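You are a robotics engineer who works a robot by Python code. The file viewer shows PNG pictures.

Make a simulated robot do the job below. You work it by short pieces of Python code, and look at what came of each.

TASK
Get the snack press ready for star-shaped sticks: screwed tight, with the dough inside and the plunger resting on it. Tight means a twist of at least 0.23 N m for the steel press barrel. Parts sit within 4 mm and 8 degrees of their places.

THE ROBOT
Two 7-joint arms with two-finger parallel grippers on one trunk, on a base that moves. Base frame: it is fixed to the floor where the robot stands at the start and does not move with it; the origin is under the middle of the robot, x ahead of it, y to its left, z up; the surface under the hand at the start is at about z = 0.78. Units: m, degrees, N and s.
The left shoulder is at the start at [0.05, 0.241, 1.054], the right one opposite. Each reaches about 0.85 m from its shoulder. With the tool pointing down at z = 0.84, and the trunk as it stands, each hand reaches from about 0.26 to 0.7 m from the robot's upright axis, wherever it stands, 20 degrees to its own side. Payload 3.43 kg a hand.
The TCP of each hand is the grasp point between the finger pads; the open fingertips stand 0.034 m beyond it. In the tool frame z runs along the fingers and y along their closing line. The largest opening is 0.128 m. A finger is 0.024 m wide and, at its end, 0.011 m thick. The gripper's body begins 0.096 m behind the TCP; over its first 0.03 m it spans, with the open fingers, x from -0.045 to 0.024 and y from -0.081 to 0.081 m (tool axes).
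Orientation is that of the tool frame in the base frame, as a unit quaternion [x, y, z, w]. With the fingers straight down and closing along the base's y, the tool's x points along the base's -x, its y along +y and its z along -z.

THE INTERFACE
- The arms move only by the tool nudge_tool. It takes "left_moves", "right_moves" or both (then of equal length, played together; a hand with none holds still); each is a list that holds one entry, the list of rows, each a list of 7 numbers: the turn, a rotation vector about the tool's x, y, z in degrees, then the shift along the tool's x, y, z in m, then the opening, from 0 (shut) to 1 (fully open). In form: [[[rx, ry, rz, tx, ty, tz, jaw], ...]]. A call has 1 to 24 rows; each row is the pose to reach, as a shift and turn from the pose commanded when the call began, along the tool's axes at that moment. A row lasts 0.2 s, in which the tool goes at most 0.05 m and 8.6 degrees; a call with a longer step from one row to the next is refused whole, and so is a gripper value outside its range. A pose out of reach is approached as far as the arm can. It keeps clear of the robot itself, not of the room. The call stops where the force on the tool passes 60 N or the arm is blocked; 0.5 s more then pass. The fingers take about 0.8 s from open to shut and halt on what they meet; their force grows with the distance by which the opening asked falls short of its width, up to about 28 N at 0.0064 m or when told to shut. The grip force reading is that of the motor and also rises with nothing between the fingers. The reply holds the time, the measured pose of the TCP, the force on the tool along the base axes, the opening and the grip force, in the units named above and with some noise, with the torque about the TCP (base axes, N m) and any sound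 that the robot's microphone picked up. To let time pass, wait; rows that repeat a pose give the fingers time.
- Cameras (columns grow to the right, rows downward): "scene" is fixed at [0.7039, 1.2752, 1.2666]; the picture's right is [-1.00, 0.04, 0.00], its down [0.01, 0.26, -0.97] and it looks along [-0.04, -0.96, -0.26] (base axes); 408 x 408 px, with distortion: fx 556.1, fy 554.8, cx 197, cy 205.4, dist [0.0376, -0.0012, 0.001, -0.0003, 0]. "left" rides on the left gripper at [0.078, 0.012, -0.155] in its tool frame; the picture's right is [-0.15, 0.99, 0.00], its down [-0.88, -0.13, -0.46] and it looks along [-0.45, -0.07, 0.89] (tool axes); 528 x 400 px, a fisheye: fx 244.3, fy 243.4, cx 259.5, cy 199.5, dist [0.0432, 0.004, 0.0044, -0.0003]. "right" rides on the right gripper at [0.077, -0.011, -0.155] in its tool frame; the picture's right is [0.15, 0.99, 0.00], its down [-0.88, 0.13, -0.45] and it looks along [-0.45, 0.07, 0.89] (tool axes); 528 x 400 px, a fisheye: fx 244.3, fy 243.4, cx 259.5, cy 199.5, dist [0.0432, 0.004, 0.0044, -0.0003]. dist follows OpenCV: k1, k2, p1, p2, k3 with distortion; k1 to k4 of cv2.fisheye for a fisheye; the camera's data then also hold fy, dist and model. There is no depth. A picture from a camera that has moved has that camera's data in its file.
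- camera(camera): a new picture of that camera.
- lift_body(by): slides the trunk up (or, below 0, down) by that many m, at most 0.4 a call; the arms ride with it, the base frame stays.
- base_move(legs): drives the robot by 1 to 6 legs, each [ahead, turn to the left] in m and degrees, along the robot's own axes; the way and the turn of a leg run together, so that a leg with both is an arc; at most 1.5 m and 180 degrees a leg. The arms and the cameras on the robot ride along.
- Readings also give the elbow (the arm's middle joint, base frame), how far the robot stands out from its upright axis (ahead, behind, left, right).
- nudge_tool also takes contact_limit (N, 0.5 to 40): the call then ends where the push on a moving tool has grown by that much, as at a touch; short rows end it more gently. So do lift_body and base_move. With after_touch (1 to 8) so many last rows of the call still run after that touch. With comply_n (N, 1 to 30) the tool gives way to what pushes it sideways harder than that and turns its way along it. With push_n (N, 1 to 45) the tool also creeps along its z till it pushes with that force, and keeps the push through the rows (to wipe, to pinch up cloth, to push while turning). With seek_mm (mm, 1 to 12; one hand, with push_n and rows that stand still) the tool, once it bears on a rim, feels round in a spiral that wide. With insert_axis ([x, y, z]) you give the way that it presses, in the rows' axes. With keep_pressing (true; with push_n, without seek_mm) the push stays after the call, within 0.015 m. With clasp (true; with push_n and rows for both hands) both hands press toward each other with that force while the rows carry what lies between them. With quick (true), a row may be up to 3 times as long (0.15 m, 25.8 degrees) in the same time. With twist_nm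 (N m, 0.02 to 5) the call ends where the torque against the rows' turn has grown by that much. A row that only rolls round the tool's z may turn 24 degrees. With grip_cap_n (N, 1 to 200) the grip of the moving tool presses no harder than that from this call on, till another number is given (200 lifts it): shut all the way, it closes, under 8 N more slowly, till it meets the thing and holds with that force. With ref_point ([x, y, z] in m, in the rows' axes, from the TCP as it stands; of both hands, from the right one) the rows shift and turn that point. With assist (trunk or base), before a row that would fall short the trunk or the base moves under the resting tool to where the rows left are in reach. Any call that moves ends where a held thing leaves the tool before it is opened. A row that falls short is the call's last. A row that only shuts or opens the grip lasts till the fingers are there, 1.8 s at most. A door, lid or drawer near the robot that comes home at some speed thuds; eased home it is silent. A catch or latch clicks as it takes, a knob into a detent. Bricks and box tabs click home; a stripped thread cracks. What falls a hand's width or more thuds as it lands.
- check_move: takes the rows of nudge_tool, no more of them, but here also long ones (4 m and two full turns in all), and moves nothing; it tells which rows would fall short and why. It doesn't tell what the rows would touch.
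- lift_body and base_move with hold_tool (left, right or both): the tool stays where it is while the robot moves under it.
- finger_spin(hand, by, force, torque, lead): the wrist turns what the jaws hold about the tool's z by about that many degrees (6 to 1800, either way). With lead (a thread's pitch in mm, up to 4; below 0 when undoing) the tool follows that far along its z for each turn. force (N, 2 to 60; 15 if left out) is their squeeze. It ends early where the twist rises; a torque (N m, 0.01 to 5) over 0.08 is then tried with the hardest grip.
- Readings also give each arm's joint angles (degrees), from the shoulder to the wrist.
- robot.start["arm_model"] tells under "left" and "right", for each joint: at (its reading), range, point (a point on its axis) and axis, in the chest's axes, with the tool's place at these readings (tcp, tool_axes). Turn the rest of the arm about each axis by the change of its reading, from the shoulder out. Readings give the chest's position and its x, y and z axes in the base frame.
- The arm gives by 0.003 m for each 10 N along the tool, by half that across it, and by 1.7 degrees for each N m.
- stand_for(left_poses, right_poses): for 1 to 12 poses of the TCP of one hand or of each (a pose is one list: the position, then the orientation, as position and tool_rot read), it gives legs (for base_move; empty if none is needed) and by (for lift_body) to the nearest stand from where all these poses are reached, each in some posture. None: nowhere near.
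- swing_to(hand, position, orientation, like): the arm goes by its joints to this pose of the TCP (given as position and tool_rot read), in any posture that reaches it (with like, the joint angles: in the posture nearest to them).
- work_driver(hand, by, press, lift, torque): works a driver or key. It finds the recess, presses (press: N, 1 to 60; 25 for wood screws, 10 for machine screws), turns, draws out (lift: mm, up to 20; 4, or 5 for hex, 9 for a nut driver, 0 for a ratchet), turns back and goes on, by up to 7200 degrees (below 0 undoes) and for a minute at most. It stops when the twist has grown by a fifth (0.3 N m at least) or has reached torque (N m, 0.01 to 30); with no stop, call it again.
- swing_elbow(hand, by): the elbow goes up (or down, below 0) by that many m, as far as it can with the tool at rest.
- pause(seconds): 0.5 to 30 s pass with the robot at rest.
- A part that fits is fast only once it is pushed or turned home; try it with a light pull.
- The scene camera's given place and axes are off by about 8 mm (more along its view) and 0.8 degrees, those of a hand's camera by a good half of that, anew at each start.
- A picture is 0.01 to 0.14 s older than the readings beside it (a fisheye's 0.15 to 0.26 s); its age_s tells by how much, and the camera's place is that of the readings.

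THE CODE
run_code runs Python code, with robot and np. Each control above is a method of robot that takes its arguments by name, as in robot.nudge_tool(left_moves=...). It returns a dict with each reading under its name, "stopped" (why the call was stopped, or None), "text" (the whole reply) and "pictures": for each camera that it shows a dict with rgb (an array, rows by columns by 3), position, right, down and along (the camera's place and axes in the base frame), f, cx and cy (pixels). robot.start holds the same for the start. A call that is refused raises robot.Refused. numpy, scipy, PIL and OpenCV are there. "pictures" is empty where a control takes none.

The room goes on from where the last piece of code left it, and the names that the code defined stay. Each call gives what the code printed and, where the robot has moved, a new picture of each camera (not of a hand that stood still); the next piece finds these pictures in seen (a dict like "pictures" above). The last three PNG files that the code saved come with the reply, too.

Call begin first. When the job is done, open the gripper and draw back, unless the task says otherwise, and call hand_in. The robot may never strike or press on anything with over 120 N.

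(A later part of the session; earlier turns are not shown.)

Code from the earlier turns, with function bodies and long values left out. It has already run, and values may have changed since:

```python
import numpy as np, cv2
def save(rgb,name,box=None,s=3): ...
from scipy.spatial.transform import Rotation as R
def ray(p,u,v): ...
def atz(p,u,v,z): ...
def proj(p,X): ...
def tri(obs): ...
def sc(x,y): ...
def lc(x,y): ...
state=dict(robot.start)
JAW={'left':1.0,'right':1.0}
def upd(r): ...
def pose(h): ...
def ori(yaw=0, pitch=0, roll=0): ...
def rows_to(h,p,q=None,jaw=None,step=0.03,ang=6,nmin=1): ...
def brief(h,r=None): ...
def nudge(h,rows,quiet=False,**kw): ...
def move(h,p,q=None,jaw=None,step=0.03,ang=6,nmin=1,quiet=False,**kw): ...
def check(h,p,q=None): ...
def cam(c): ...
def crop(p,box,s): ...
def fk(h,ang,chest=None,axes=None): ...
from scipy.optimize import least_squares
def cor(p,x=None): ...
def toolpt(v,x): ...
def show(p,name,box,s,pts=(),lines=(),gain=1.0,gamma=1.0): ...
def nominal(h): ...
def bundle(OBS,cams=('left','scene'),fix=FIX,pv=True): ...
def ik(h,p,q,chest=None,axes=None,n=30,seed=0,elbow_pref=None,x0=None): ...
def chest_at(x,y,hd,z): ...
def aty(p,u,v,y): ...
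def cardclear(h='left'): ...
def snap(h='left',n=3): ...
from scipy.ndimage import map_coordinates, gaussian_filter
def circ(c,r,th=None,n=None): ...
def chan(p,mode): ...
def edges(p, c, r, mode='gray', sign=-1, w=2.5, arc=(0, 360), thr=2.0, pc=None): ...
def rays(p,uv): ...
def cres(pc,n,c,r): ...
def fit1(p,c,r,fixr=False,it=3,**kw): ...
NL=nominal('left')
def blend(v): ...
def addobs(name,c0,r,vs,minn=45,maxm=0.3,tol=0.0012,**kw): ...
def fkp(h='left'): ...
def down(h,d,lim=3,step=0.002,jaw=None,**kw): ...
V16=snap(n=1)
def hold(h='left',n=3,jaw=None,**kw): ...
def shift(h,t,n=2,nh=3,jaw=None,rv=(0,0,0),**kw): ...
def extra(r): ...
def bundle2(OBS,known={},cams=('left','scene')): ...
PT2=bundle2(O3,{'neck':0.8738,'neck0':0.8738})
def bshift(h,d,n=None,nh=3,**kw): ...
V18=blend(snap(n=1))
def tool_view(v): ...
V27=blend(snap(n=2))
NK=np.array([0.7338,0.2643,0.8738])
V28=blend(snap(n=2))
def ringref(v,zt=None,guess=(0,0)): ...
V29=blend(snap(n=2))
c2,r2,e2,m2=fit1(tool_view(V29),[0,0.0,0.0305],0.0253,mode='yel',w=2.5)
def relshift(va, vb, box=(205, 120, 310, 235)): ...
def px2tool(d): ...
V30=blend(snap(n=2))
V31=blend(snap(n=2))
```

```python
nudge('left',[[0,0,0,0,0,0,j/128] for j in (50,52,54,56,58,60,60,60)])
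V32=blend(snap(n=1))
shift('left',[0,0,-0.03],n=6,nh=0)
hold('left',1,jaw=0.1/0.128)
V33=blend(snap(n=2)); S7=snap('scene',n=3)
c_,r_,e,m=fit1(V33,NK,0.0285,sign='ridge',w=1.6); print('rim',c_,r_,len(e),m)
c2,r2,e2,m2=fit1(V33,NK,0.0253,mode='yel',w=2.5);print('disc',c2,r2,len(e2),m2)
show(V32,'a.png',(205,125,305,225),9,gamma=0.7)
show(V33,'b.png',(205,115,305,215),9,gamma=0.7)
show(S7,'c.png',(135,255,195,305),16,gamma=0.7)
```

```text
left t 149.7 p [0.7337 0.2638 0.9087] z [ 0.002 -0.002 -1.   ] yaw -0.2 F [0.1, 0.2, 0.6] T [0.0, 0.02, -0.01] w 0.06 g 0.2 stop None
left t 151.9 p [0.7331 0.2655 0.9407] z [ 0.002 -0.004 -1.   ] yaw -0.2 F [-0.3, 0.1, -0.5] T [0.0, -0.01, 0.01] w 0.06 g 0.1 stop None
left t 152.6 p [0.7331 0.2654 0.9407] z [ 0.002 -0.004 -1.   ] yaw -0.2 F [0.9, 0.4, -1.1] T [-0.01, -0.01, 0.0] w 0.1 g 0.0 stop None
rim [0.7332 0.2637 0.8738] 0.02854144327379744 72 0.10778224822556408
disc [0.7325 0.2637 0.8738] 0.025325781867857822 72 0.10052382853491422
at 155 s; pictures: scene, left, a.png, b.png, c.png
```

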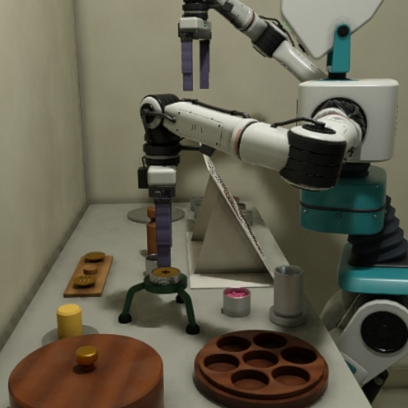

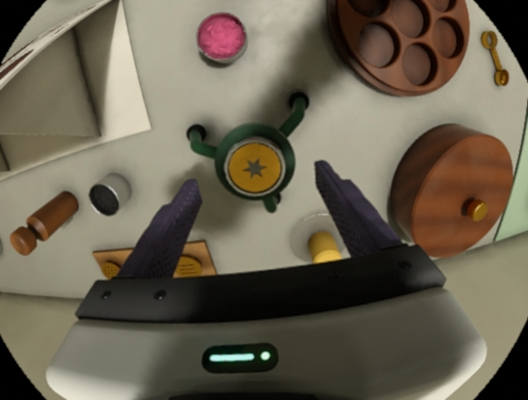

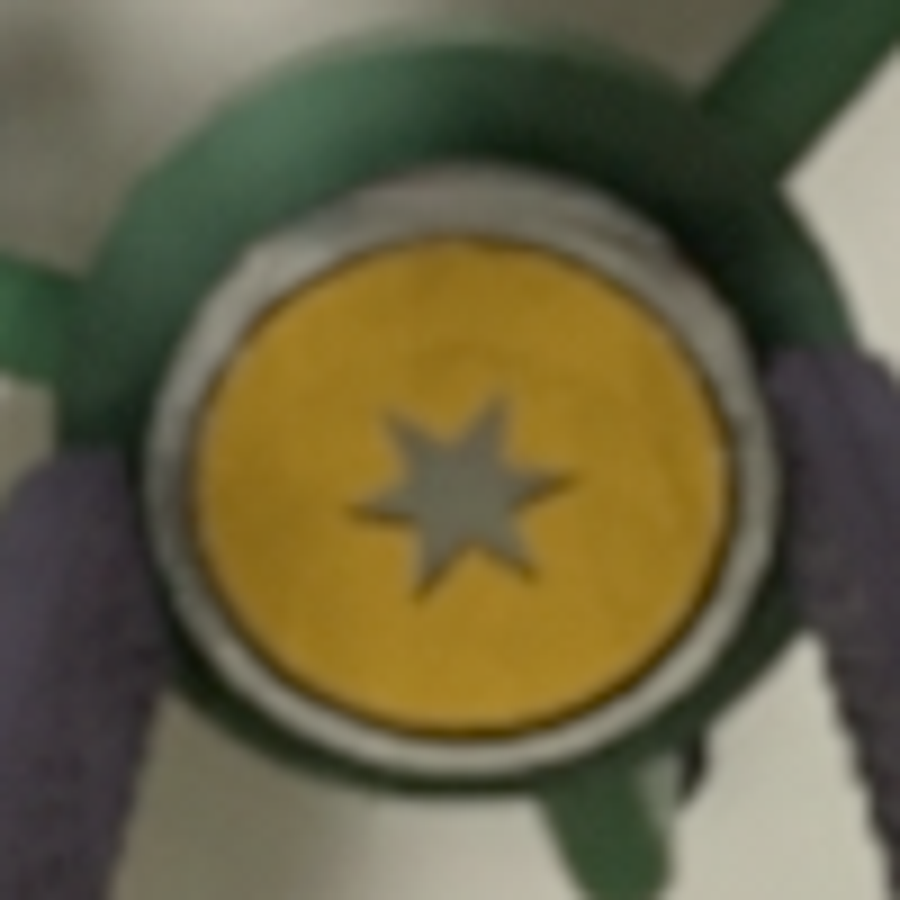

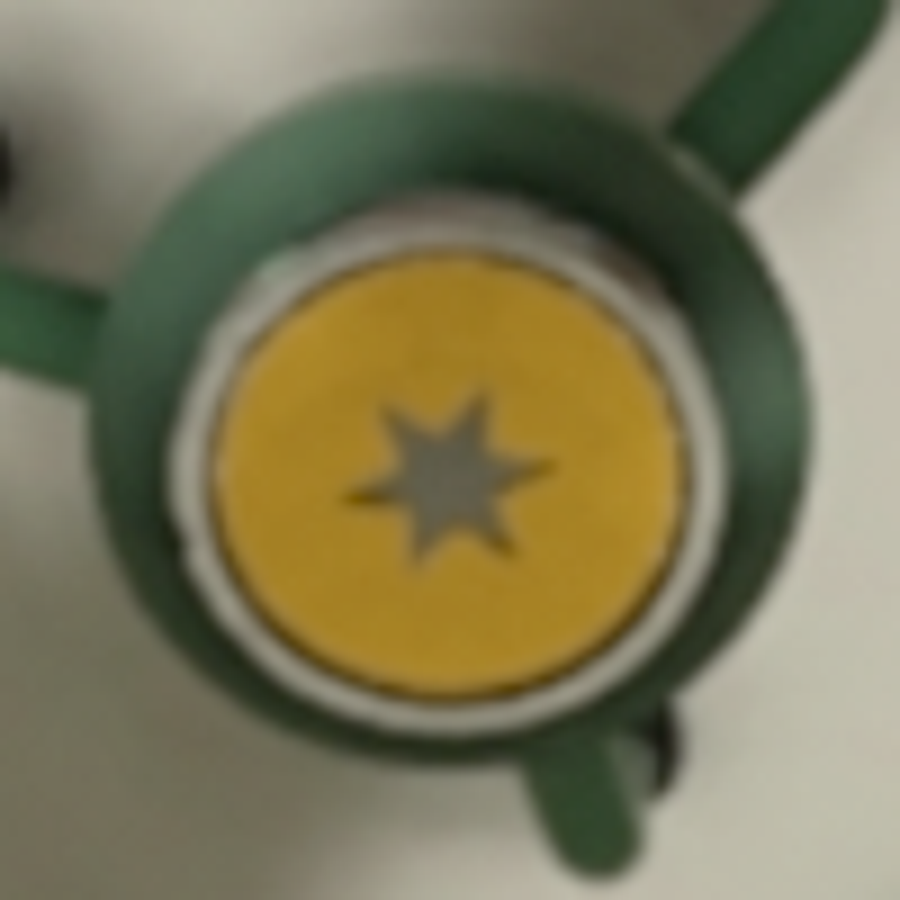

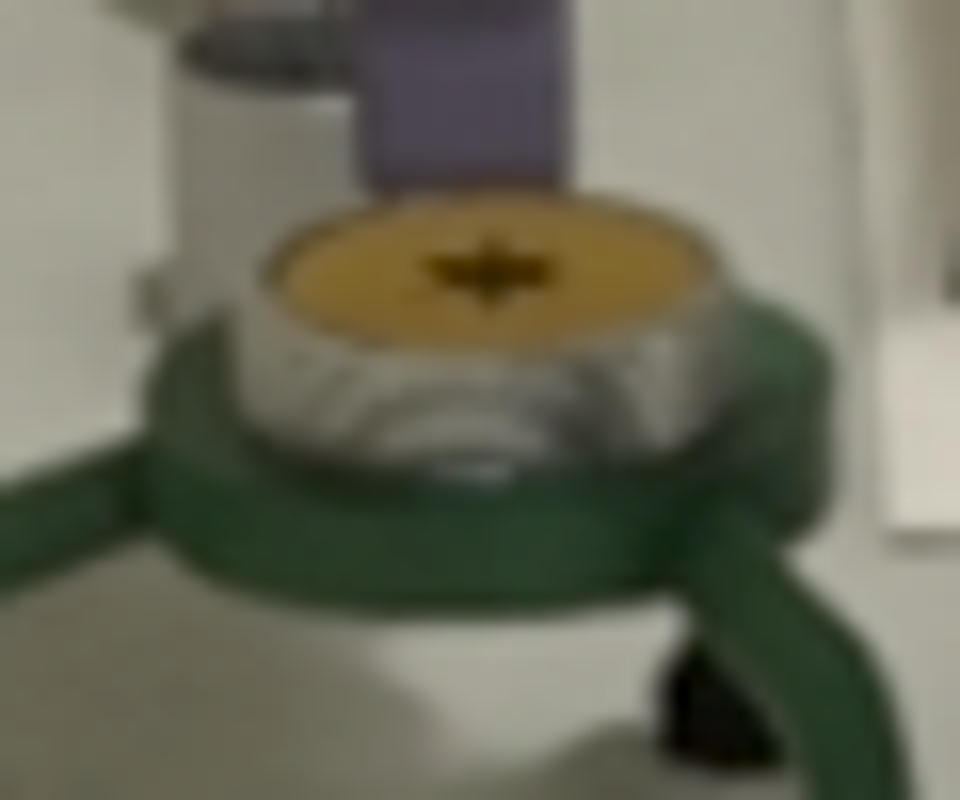

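```python
move('left',[0.734,0.28,1.0],ori(0),jaw=0.1/0.128)
r=upd(robot.base_move(legs=[[-0.18,0]],contact_limit=8)); print(r['text'])
CH=np.array(state['chest position']);AX=np.array(state['chest axes'])
BR=PT2['barrel'].copy()
V34=blend(snap(n=1))
c_,r_,e,m=fit1(V34,BR,0.026,sign='ridge',w=2.5); print(c_,r_,len(e),m)
check('left',[0.5015,0.2833,0.87],ori(0))
```

```text
left t 156.2 p [0.7346 0.2805 0.9981] z [ 0.002  0.002 -1.   ] yaw 0.2 F [-0.5, -0.4, -0.1] T [0.0, -0.02, 0.0] w 0.1 g 0.1 stop None
time: 160.1
left_position: [0.566, 0.3411, 0.9984]
left_tool_rot: [-0.002, 1.0, 0.002, 0.001]
left_wrist_force: [-0.2, -0.1, -0.1]
left_torque: [-0.03, 0.01, 0.0]
left_grip_width: 0.1
left_grip_force: 0.2
left_joint angles: [131.5, 91.7, -110.5, 113.0, 97.2, -109.7, 42.9]
left_elbow: [0.3479, 0.515, 1.1315]
right_position: [0.4866, -0.1885, 1.225]
right_tool_rot: [0.173, 0.985, 0.001, 0.001]
right_wrist_force: [-0.2, 0.1, -1.8]
right_torque: [-0.02, 0.01, 0.0]
right_grip_width: 0.1278
right_grip_force: 0.1
right_joint angles: [129.1, 11.9, -86.9, 63.7, -58.2, 115.2, -119.8]
right_elbow: [0.2752, -0.3467, 1.3225]
trunk travel left (down, up): [-0.3, 0.101]
robot x, y, heading: [0.0989, 0.0146, -19.9]
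stands out: [0.481, 0.28, 0.609, 0.35]
chest position: [0.0986, 0.0195, 1.1293]
chest axes: [[0.9402, -0.3406, 0.0006], [0.3406, 0.9402, 0.0], [-0.0006, 0.0002, 1.0]]
[0.5017 0.2834 0.8803] 0.02616485660977293 72 0.11326272078127086
every row is in reach
at 161 s; pictures: scene, right, left
```

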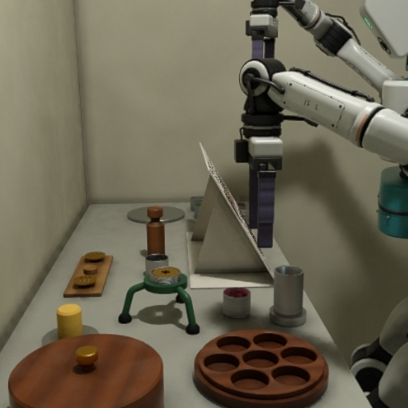

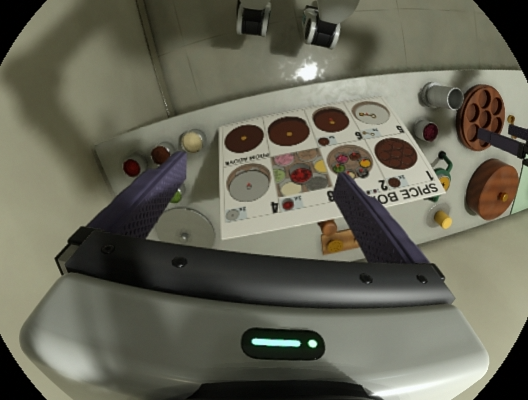

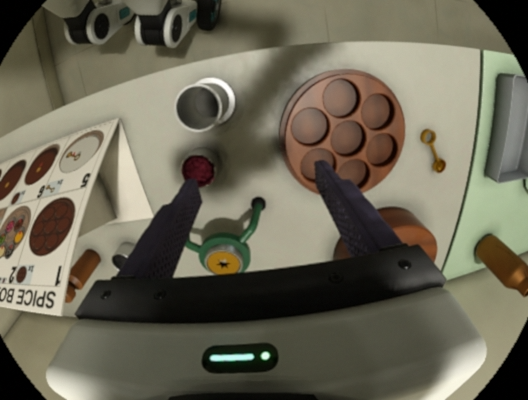

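```python
BR=np.array([0.5016,0.2834,0.8803])
move('left',[0.5016,0.2834,0.945],ori(0),jaw=0.085/0.128); cardclear()
V35=blend(snap(n=2))
c_,r_,e,m=fit1(V35,BR,0.0262,sign='ridge',w=2.5); print(c_,r_,len(e),m)
move('left',[0.5016,0.2834,0.90],ori(0),contact_limit=4,step=0.01); cardclear()
V36=blend(snap(n=2))
c_,r_,e,m=fit1(V36,BR,0.0262,sign='ridge',w=2.5); print(c_,r_,len(e),m)
print(fit1(tool_view(V36),[0,0,V36['tcp'][2]-0.8803],0.0262,sign='ridge',w=2.5)[:2])
show(V35,'a.png',(195,100,315,220),8,gamma=0.8)
show(V36,'b.png',(195,110,315,230),8,gamma=0.8,lines=[(e,'red')])
```

```text
left t 161.8 p [0.4992 0.2852 0.9442] z [ 0.  0. -1.] yaw 0.3 F [-0.1, 0.6, -0.2] T [-0.01, 0.0, 0.01] w 0.0853 g 0.0 stop None
card: upper 0.415 fore 0.25 hand 0.174 elbow [0.329, 0.5212, 1.1148] j [125.7, 95.8, -112.0, 132.5, 96.7, -102.2, 58.3] chest z 1.1295
[0.5009 0.2846 0.8803] 0.02607365612609241 68 0.10797044296159686
left t 165.0 p [0.502  0.2808 0.9003] z [ 0.006 -0.    -1.   ] yaw -0.3 F [-0.2, 0.8, 0.1] T [-0.02, -0.01, 0.0] w 0.0853 g 0.1 stop None
card: upper 0.416 fore 0.226 hand 0.161 elbow [0.3251, 0.5221, 1.1102] j [119.5, 96.7, -116.3, 133.5, 89.5, -94.3, 57.1] chest z 1.1295
[0.502  0.283  0.8803] 0.02618672826998685 72 0.11528738173229025
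(array([-0.0001,  0.0013,  0.0203]), np.float64(0.026212756662500072))
at 166 s; pictures: scene, left, a.png, b.png
```

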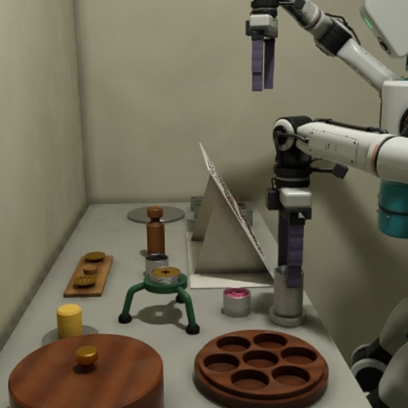

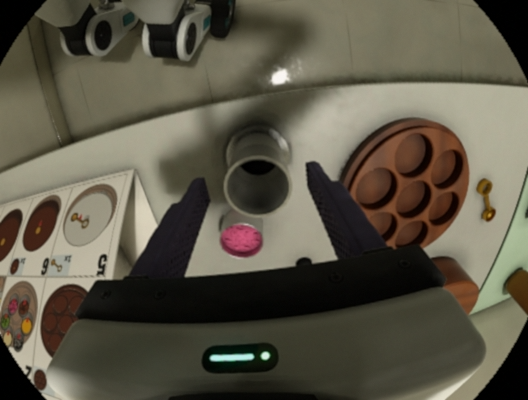

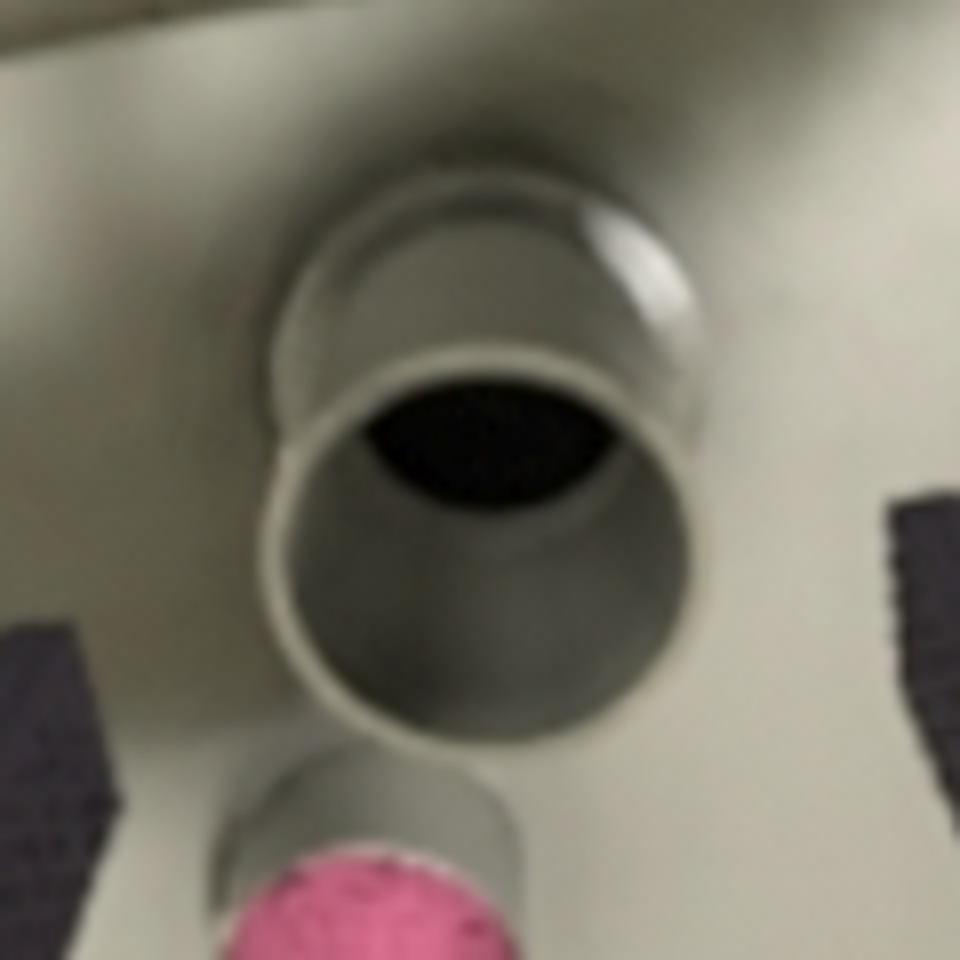

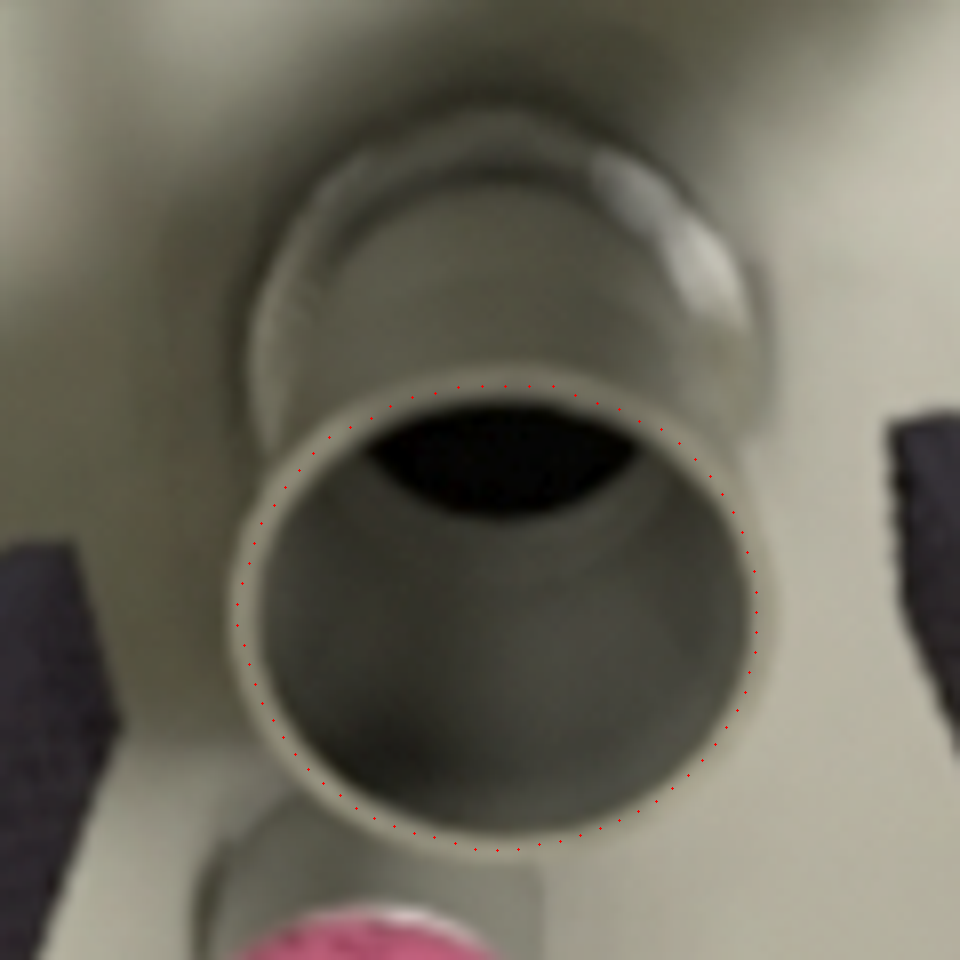

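```python
shift('left',[0,0.001,0.035],n=7,nh=2,contact_limit=4)
V37=blend(snap(n=2))
zt=(V37['tcp'][2]+V37['position'][2]-0.1557)/2-0.8803
c_,r_,e,m=fit1(tool_view(V37),[0,0,zt],0.0262,sign='ridge',w=2.5); print(c_,r_,len(e),m)
for dz in (-0.001,0.001): print(fit1(tool_view(V37),[0,0,zt+dz],0.0262,sign='ridge',w=2.5)[:2])
```

```text
left t 168.1 p [0.502  0.2846 0.8662] z [ 0.006 -0.    -1.   ] yaw -0.3 F [0.2, 0.8, -0.7] T [-0.01, -0.01, 0.02] w 0.0853 g 0.0 stop None
[ 0.0008 -0.0003 -0.0143] 0.026051244994057286 65 0.17111166268985595
(array([ 0.0013, -0.0002, -0.0153]), np.float64(0.025876371192550707))
(array([ 0.0002, -0.0004, -0.0133]), np.float64(0.026222439456984298))
at 169 s; pictures: scene, left
```

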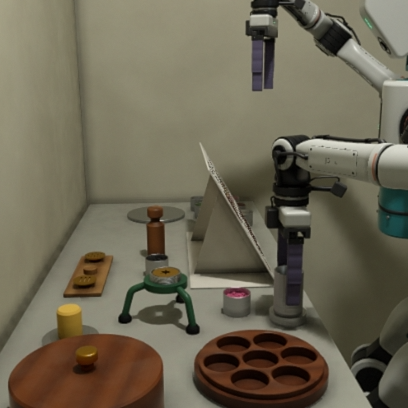

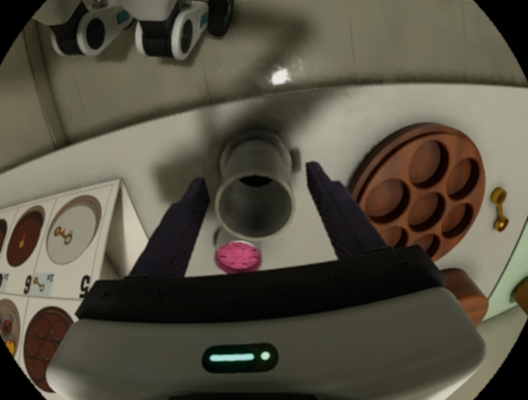

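```python
hold('left',1,jaw=0.062/0.128); hold('left',1,jaw=0.0,grip_cap_n=200); hold('left',3)
ZG=pose('left')[0][2]; QG=pose('left')[1]
V38=blend(snap(n=1))
shift('left',[0,0,-0.02],n=5,nh=4)
V39=blend(snap(n=2))
for v in (V38,V39): print(fit1(tool_view(v),[0,0,-0.0135],0.0262,sign='ridge',w=2.5)[:2])
show(V39,'a.png',(185,110,325,250),7,gamma=0.8)
```

```text
left t 170.3 p [0.502  0.2842 0.8658] z [ 0.006  0.006 -1.   ] yaw -0.3 F [0.0, 0.2, 0.1] T [-0.02, 0.02, -0.01] w 0.062 g 0.1 stop None
left t 171.2 p [0.502  0.2842 0.8657] z [ 0.004  0.002 -1.   ] yaw -0.3 F [-0.3, -0.4, 0.3] T [0.02, -0.03, -0.02] w 0.0544 g 27.8 stop None
left t 171.9 p [0.502  0.2842 0.8657] z [ 0.004  0.002 -1.   ] yaw -0.3 F [0.3, -0.2, -0.3] T [-0.01, 0.01, -0.02] w 0.0544 g 27.6 stop None
left t 174.3 p [0.5038 0.284  0.8845] z [ 0.004  0.002 -1.   ] yaw -0.3 F [-1.1, 1.1, -5.7] T [-0.05, 0.02, -0.02] w 0.0544 g 28.0 stop None
(array([-0.0004, -0.0001, -0.0135]), np.float64(0.02598832836120471))
(array([-0.0005,  0.0003, -0.0135]), np.float64(0.025690387931116925))
at 175 s; pictures: scene, left, a.png
```

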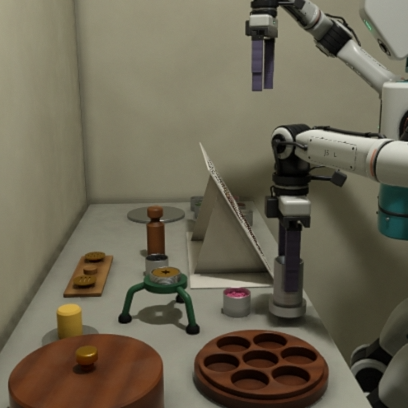

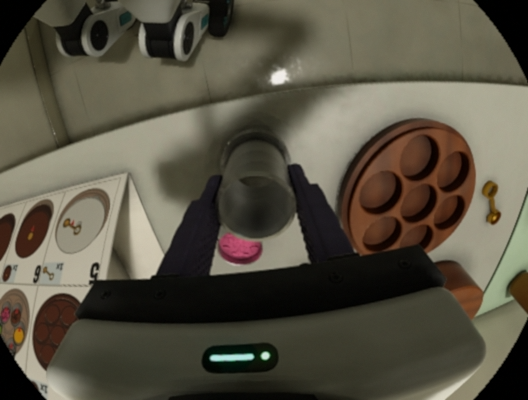

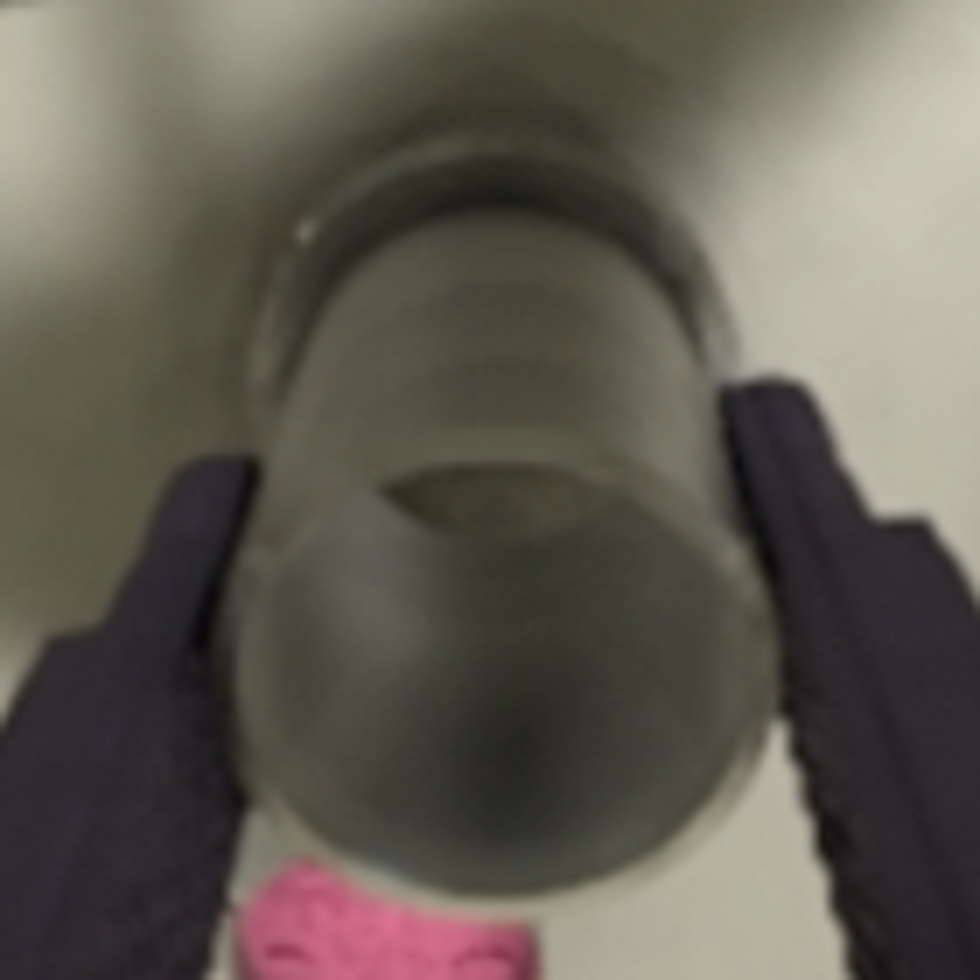

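```python
move('left',[0.505,0.29,1.0],ori(0),step=0.02); cardclear()
move('left',[0.7343,0.2643,1.0],ori(0),step=0.02); cardclear()
move('left',[0.7343,0.2643,0.974],ori(0),step=0.005,contact_limit=4); cardclear()
V40=blend(snap(n=2)); S8=snap('scene',n=3)
def ortho(v,z,c,half=0.12,res=0.0005,mode='gray'):
    g=np.arange(-half,half,res); X,Y=np.meshgrid(g+c[0],g+c[1],indexing='ij')
    uv=proj(cor(v),np.c_[X.ravel(),Y.ravel(),np.full(X.size,z)])
    return np.stack([map_coordinates(v['rgb'][...,k].astype(float),[uv[:,1],uv[:,0]],order=1).reshape(X.shape) for k in range(3)],2)
def feet(v,guess):
    out=[]
    for g,arc in guess:
        c_,r_,e,m=fit1(v,g,0.0125,mode='gray',sign=1,w=2.5,arc=arc,thr=5); out.append(np.r_[c_[:2],r_,len(e)])
    return np.array(out)
FG=[(NK*[1,1,0]+[-0.0459,0.066,0.787],(40,240)),(NK*[1,1,0]+[-0.0339,-0.072,0.787],(110,290))]
for v in (V18,V27,V28,V31,V33,V40): print(feet(v,FG).ravel())
show(V40,'a.png',(170,70,340,250),6,gamma=0.8)
show(S8,'b.png',(125,195,205,305),9,gamma=0.8)
```

```text
left t 176.9 p [0.5032 0.2908 0.9992] z [ 0.006  0.    -1.   ] yaw 0.1 F [0.1, -0.6, -4.9] T [0.01, -0.02, 0.01] w 0.0544 g 28.2 stop None
card: upper 0.414 fore 0.285 hand 0.19 elbow [0.341, 0.52, 1.1245] j [124.4, 92.3, -99.2, 128.1, 104.8, -110.3, 58.5] chest z 1.1255
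left t 179.9 p [0.737  0.2609 1.0003] z [-0.006 -0.002 -1.   ] yaw 0.0 F [0.2, 0.4, -5.6] T [-0.01, -0.01, -0.01] w 0.0544 g 27.9 stop None
card: upper 0.348 fore 0.246 hand 0.16 elbow [0.4744, 0.4051, 1.192] j [112.2, 57.0, -104.4, 70.5, 100.0, -98.3, 32.6] chest z 1.126
left t 182.1 p [0.7331 0.2646 0.973 ] z [-0.006  0.    -1.   ] yaw -0.0 F [0.0, 0.3, -6.5] T [0.02, -0.02, -0.01] w 0.0544 g 28.3 stop None
card: upper 0.351 fore 0.23 hand 0.162 elbow [0.4715, 0.4122, 1.1792] j [109.6, 59.2, -104.5, 73.3, 99.0, -95.4, 33.2] chest z 1.126
[ 0.6838  0.3267  0.0132 40.      0.7046  0.1904  0.0137 36.    ]
[ 0.6886  0.3203  0.0211 11.      0.7046  0.1901  0.0136 36.    ]
[ 0.6838  0.3263  0.0134 40.      0.7049  0.1901  0.0141 36.    ]
[ 0.6842  0.3255  0.0133 40.      0.7053  0.1897  0.0142 36.    ]
[ 0.683   0.3264  0.0132 40.      0.7039  0.1896  0.0139 36.    ]
[ 0.6843  0.3249  0.013  40.      0.7048  0.1888  0.0136 36.    ]
at 185 s; pictures: scene, left, a.png, b.png
```

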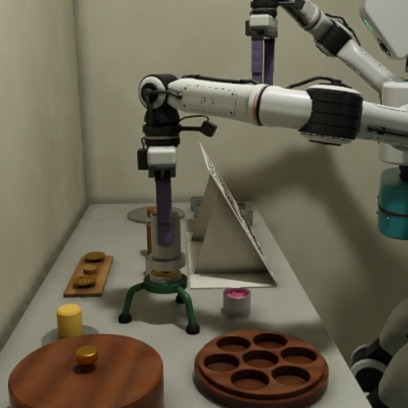

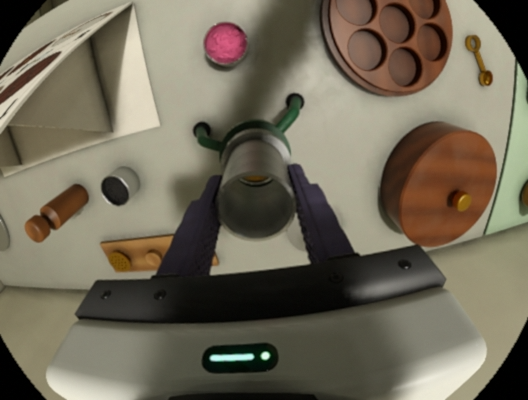

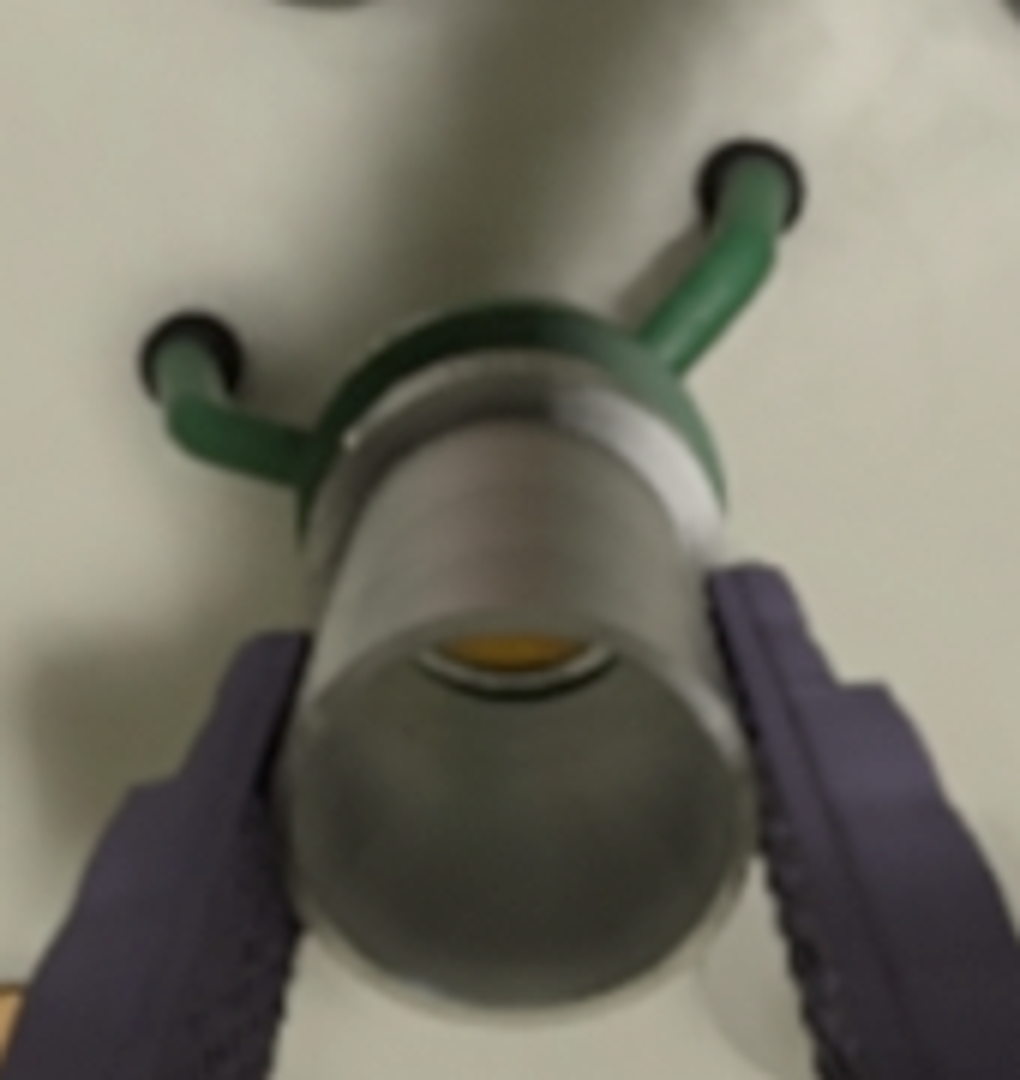

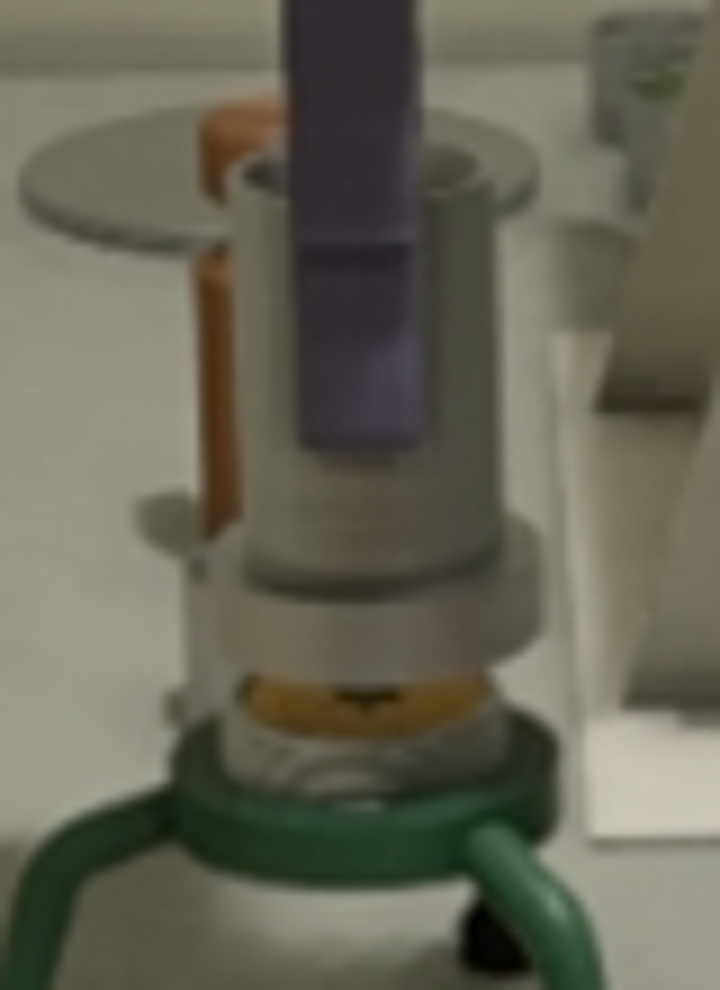

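```python
Mn=np.array([NL['right'],NL['down'],NL['along']]).T
def toolpose(v):
    M=np.array([v['right'],v['down'],v['along']]).T
    Q=R.from_matrix(M@np.linalg.inv(Mn)); return v['position']-Q.apply(NL['position']),Q
pG,QG=toolpose(V38)
AXB=QG.inv().apply([0,0,-1]); print('barrel axis in tool',AXB, toolpose(V37)[1].inv().apply([0,0,-1]))
BOT=np.array([0.0001,0,-0.0138])+AXB*0.1
F0=np.mean([feet(v,FG)[:,:2].mean(0) for v in (V18,V28,V31,V33)],0)
NK0=np.array([0.7337,0.2641])
def align_err(v):
    p,Q=toolpose(v); nk=NK0+feet(v,FG)[:,:2].mean(0)-F0
    b=p+Q.apply(BOT); ax=Q.apply(AXB)
    print('bottom',b,'neck',nk,'err mm',((nk-b[:2])*1000).round(1),'axis',ax)
    return np.r_[nk-b[:2],0],np.cross(ax,[0,0,-1]),Q
d,rv,Q=align_err(V40)
rvt=np.degrees(Q.inv().apply(rv)); print(rvt)
shift('left',Q.inv().apply(d+[0,0,-0.006]),rv=rvt,n=3,nh=2,ref_point=list(map(float,BOT)))
V41=blend(snap(n=2)); S9=snap('scene',n=3)
d,rv,Q=align_err(V41)
show(S9,'b.png',(125,195,205,305),9,gamma=0.8)
```

```text
barrel axis in tool [ 0.0039 -0.002   1.    ] [0.0052 0.0009 1.    ]
bottom [0.7319 0.2643 0.8869] neck [0.7341 0.2629] err mm [ 2.1 -1.5] axis [-0.0095 -0.0041 -0.9999]
[-0.2324 -0.5451 -0.0002]
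left t 185.7 p [0.7344 0.2639 0.9684] z [ 0.01   0.006 -1.   ] yaw -0.1 F [-0.8, 0.3, -5.8] T [0.01, 0.0, 0.02] w 0.0544 g 27.4 stop None
bottom [0.7344 0.2643 0.8819] neck [0.7342 0.2643] err mm [-0.2  0.1] axis [ 0.0064  0.0036 -1.    ]
at 188 s; pictures: scene, left, b.png
```

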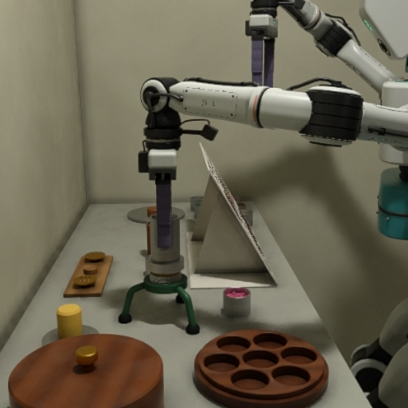

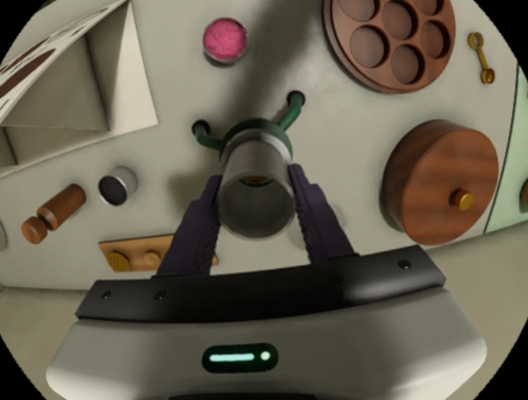

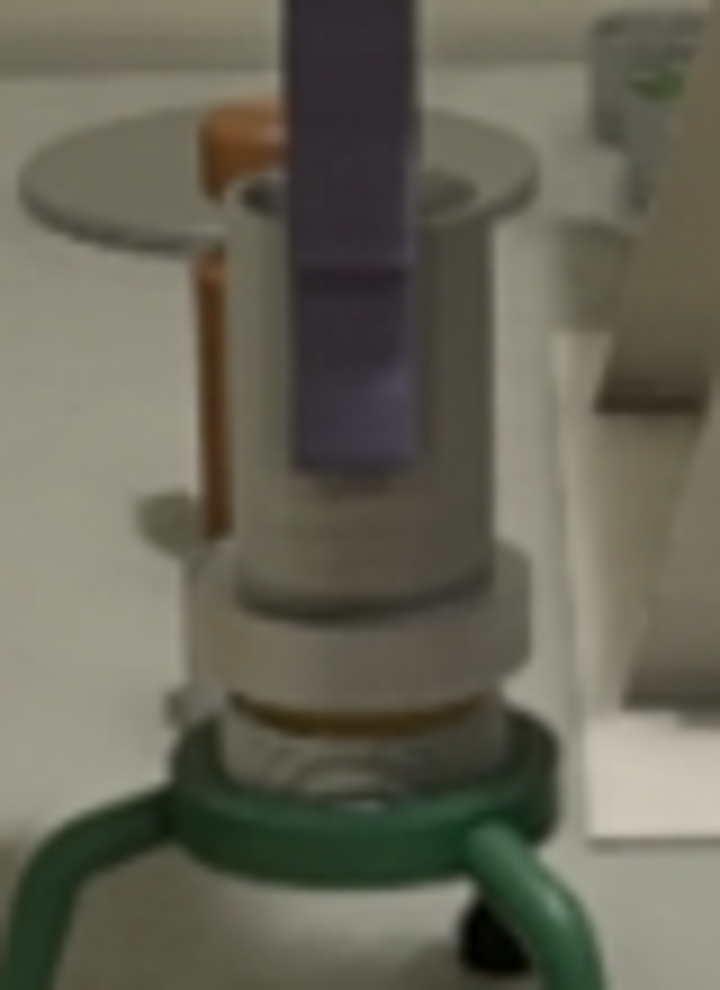

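```python
rvt=np.degrees(Q.inv().apply(rv)); print(rvt)
shift('left',Q.inv().apply(d+[0,0,-0.003]),rv=rvt*0.8,n=2,nh=2,ref_point=list(map(float,BOT)))
V42=blend(snap(n=2)); d,rv,Q=align_err(V42)
r=down('left',0.018,lim=4,step=0.001); hold('left',4)
V43=blend(snap(n=2)); d,rv,Q=align_err(V43); S10=snap('scene',n=3)
show(S10,'b.png',(125,195,205,305),9,gamma=0.8)
show(V43,'a.png',(170,70,340,250),6,gamma=0.8)
```

```text
[ 0.2084  0.3659 -0.0001]
left t 189.1 p [0.7342 0.2639 0.9633] z [ 0.002  0.008 -1.   ] yaw -0.1 F [0.3, -0.6, -6.5] T [0.01, -0.02, 0.0] w 0.0545 g 27.4 stop None
bottom [0.7342 0.2643 0.8774] neck [0.7337 0.2643] err mm [-0.5 -0.1] axis [-0.0025  0.004  -1.    ]
left t 193.6 p [0.7346 0.2639 0.9541] z [ 0.006  0.    -1.   ] yaw -0.0 F [-1.1, 0.5, -6.1] T [-0.04, -0.25, 0.01] w 0.0545 g 28.2 stop stopped in row 15 (left hand): the force on the tool changed by as much as was asked; the commanded pose now lies on the row's line, as far along as the tool got
left t 194.5 p [0.7346 0.2639 0.9541] z [ 0.006  0.    -1.   ] yaw -0.0 F [-1.2, -0.5, -5.8] T [-0.31, 0.05, -0.03] w 0.0545 g 28.3 stop None
bottom [0.7345 0.2633 0.8677] neck [0.7335 0.2637] err mm [-1.   0.4] axis [ 0.0012 -0.0019 -1.    ]
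at 197 s; pictures: scene, left, b.png, a.png
```

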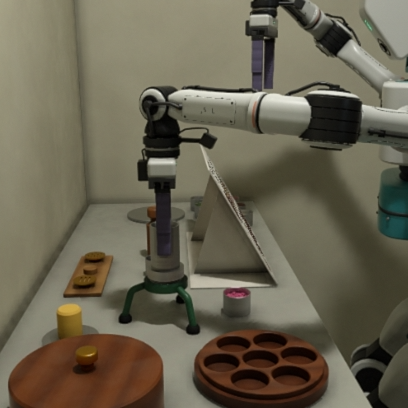

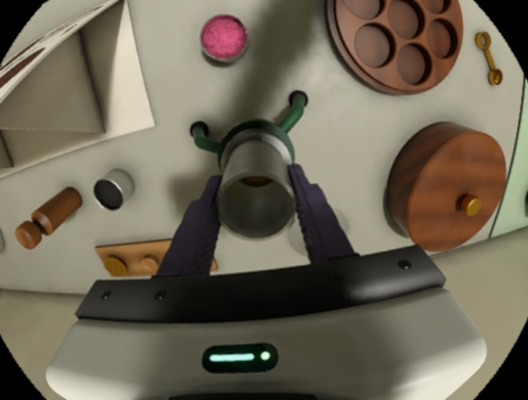

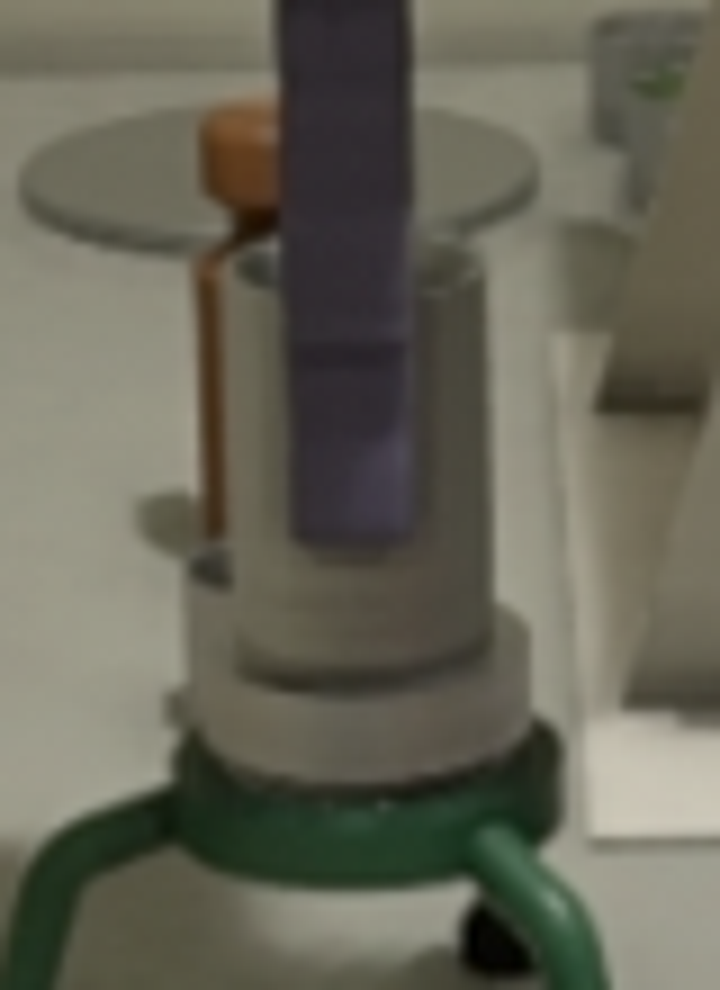

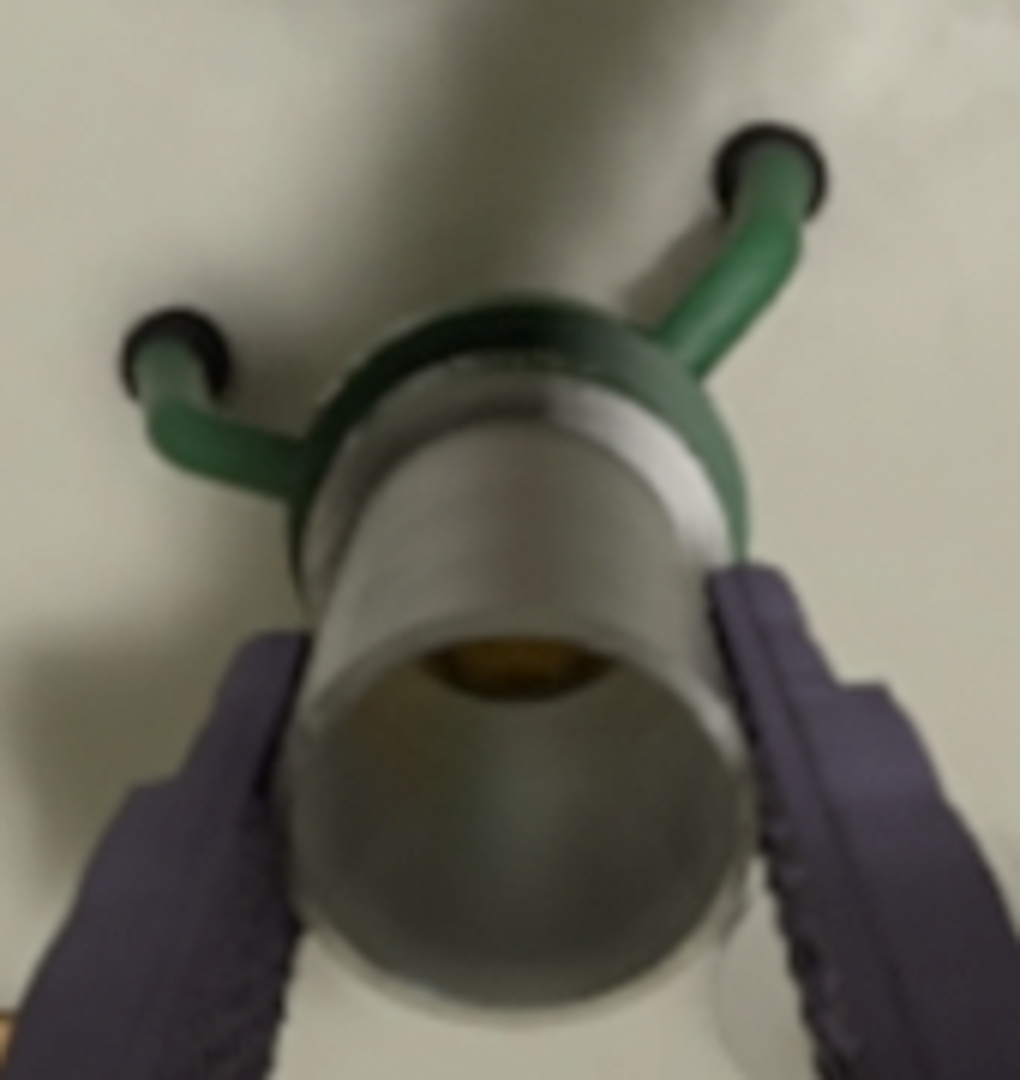

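```python
for i in range(3): hold('left',3)
def turn(deg,step=6,dz=0.0,nh=0,jaw=None,**kw):
    n=int(np.ceil(abs(deg)/step)); j=JAW['left'] if jaw is None else jaw
    rows=[[0,0,deg*i/n,0,0,dz*i/n,j] for i in range(1,n+1)]; rows+=[rows[-1]]*nh
    r=nudge('left',rows,**kw); print('     fk',fkp()[0],'j7',state['left_joint angles'][6]); return r
r=hold('left',6,push_n=3); print(fkp()[0])
r=turn(-30,push_n=3,twist_nm=0.2,nh=2)
```

```text
left t 197.7 p [0.7347 0.2639 0.9541] z [ 0.006  0.    -1.   ] yaw -0.0 F [-2.6, 0.2, -4.9] T [-0.33, 0.03, -0.08] w 0.0545 g 28.0 stop None
left t 198.4 p [0.7347 0.2639 0.9541] z [ 0.006  0.    -1.   ] yaw -0.0 F [-2.6, -0.1, -5.7] T [-0.04, -0.29, 0.04] w 0.0545 g 28.3 stop None
left t 199.1 p [0.7346 0.2639 0.9541] z [ 0.006  0.    -1.   ] yaw -0.0 F [1.7, 3.3, -6.0] T [-0.26, 0.03, -0.04] w 0.0545 g 28.0 stop None
left t 200.5 p [0.7346 0.2639 0.9541] z [ 0.006  0.    -1.   ] yaw -0.0 F [1.1, 2.5, -3.1] T [-0.08, -0.14, 0.05] w 0.0545 g 27.9 stop None
[0.7335 0.2647 0.9573]
left t 201.4 p [0.7334 0.2626 0.9529] z [ 0.004 -0.002 -1.   ] yaw 3.8 F [-1.6, -2.2, -4.4] T [-0.08, -0.08, -0.02] w 0.0545 g 27.9 stop stopped in row 3 (left hand): the torque grew by the amount asked; the commanded pose is now the measured one
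     fk [0.7325 0.263  0.9574] j7 37.9
at 201 s; pictures: scene, left
```

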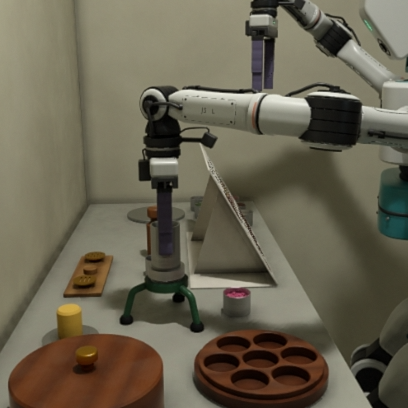

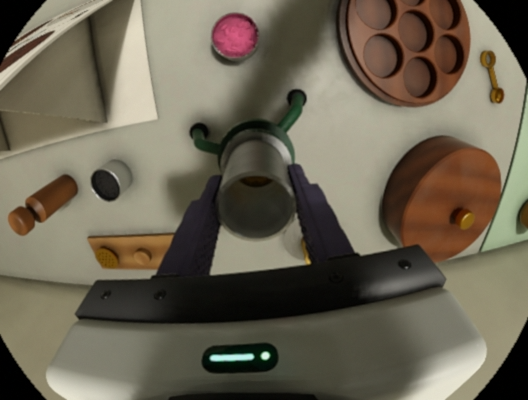

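```python
for i in range(5):
    r=upd(robot.pause(seconds=0.5)); brief('left'); extra(r)
V44=blend(snap(n=2)); S11=snap('scene',n=3)
print(feet(V43,FG),feet(V44,FG))
d,rv,Q=align_err(V44)
im=np.concatenate([S9['rgb'][195:345,110:215],S10['rgb'][195:345,110:215],S11['rgb'][195:345,110:215]],1)
save(255*(im/255.)**0.8,'a.png',None,5)
show(V44,'b.png',(170,70,340,250),6,gamma=0.8)
```

```text
left t 201.9 p [0.7333 0.2621 0.9528] z [ 0.006  0.    -1.   ] yaw 3.8 F [-1.7, -3.0, -5.6] T [-0.1, 0.0, 0.0] w 0.0545 g 27.9 stop None
left t 202.4 p [0.7333 0.2621 0.9528] z [ 0.006  0.    -1.   ] yaw 3.8 F [-1.6, -3.0, -6.4] T [-0.16, -0.09, 0.0] w 0.0545 g 27.9 stop None
left t 203.0 p [0.7333 0.2621 0.9528] z [ 0.006  0.    -1.   ] yaw 3.8 F [-2.1, -2.6, -6.4] T [-0.15, -0.04, -0.02] w 0.0545 g 27.3 stop None
left t 203.5 p [0.7333 0.2621 0.9528] z [ 0.006  0.    -1.   ] yaw 3.8 F [-0.8, -1.9, -5.0] T [-0.17, -0.08, 0.0] w 0.0545 g 27.2 stop None
left t 204.0 p [0.7333 0.2621 0.9528] z [ 0.006  0.    -1.   ] yaw 3.8 F [-1.2, -3.0, -5.9] T [-0.15, -0.06, 0.01] w 0.0545 g 27.8 stop None
[[ 0.6837  0.326   0.0131 40.    ]
 [ 0.7044  0.1894  0.0136 36.    ]] [[ 0.6879  0.3303  0.0125  2.    ]
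 [ 0.7003  0.1913  0.0098 10.    ]]
bottom [0.7337 0.2612 0.8666] neck [0.7336 0.2668] err mm [-0.1  5.6] axis [ 0.002  -0.0024 -1.    ]
at 207 s; pictures: scene, a.png, b.png
```

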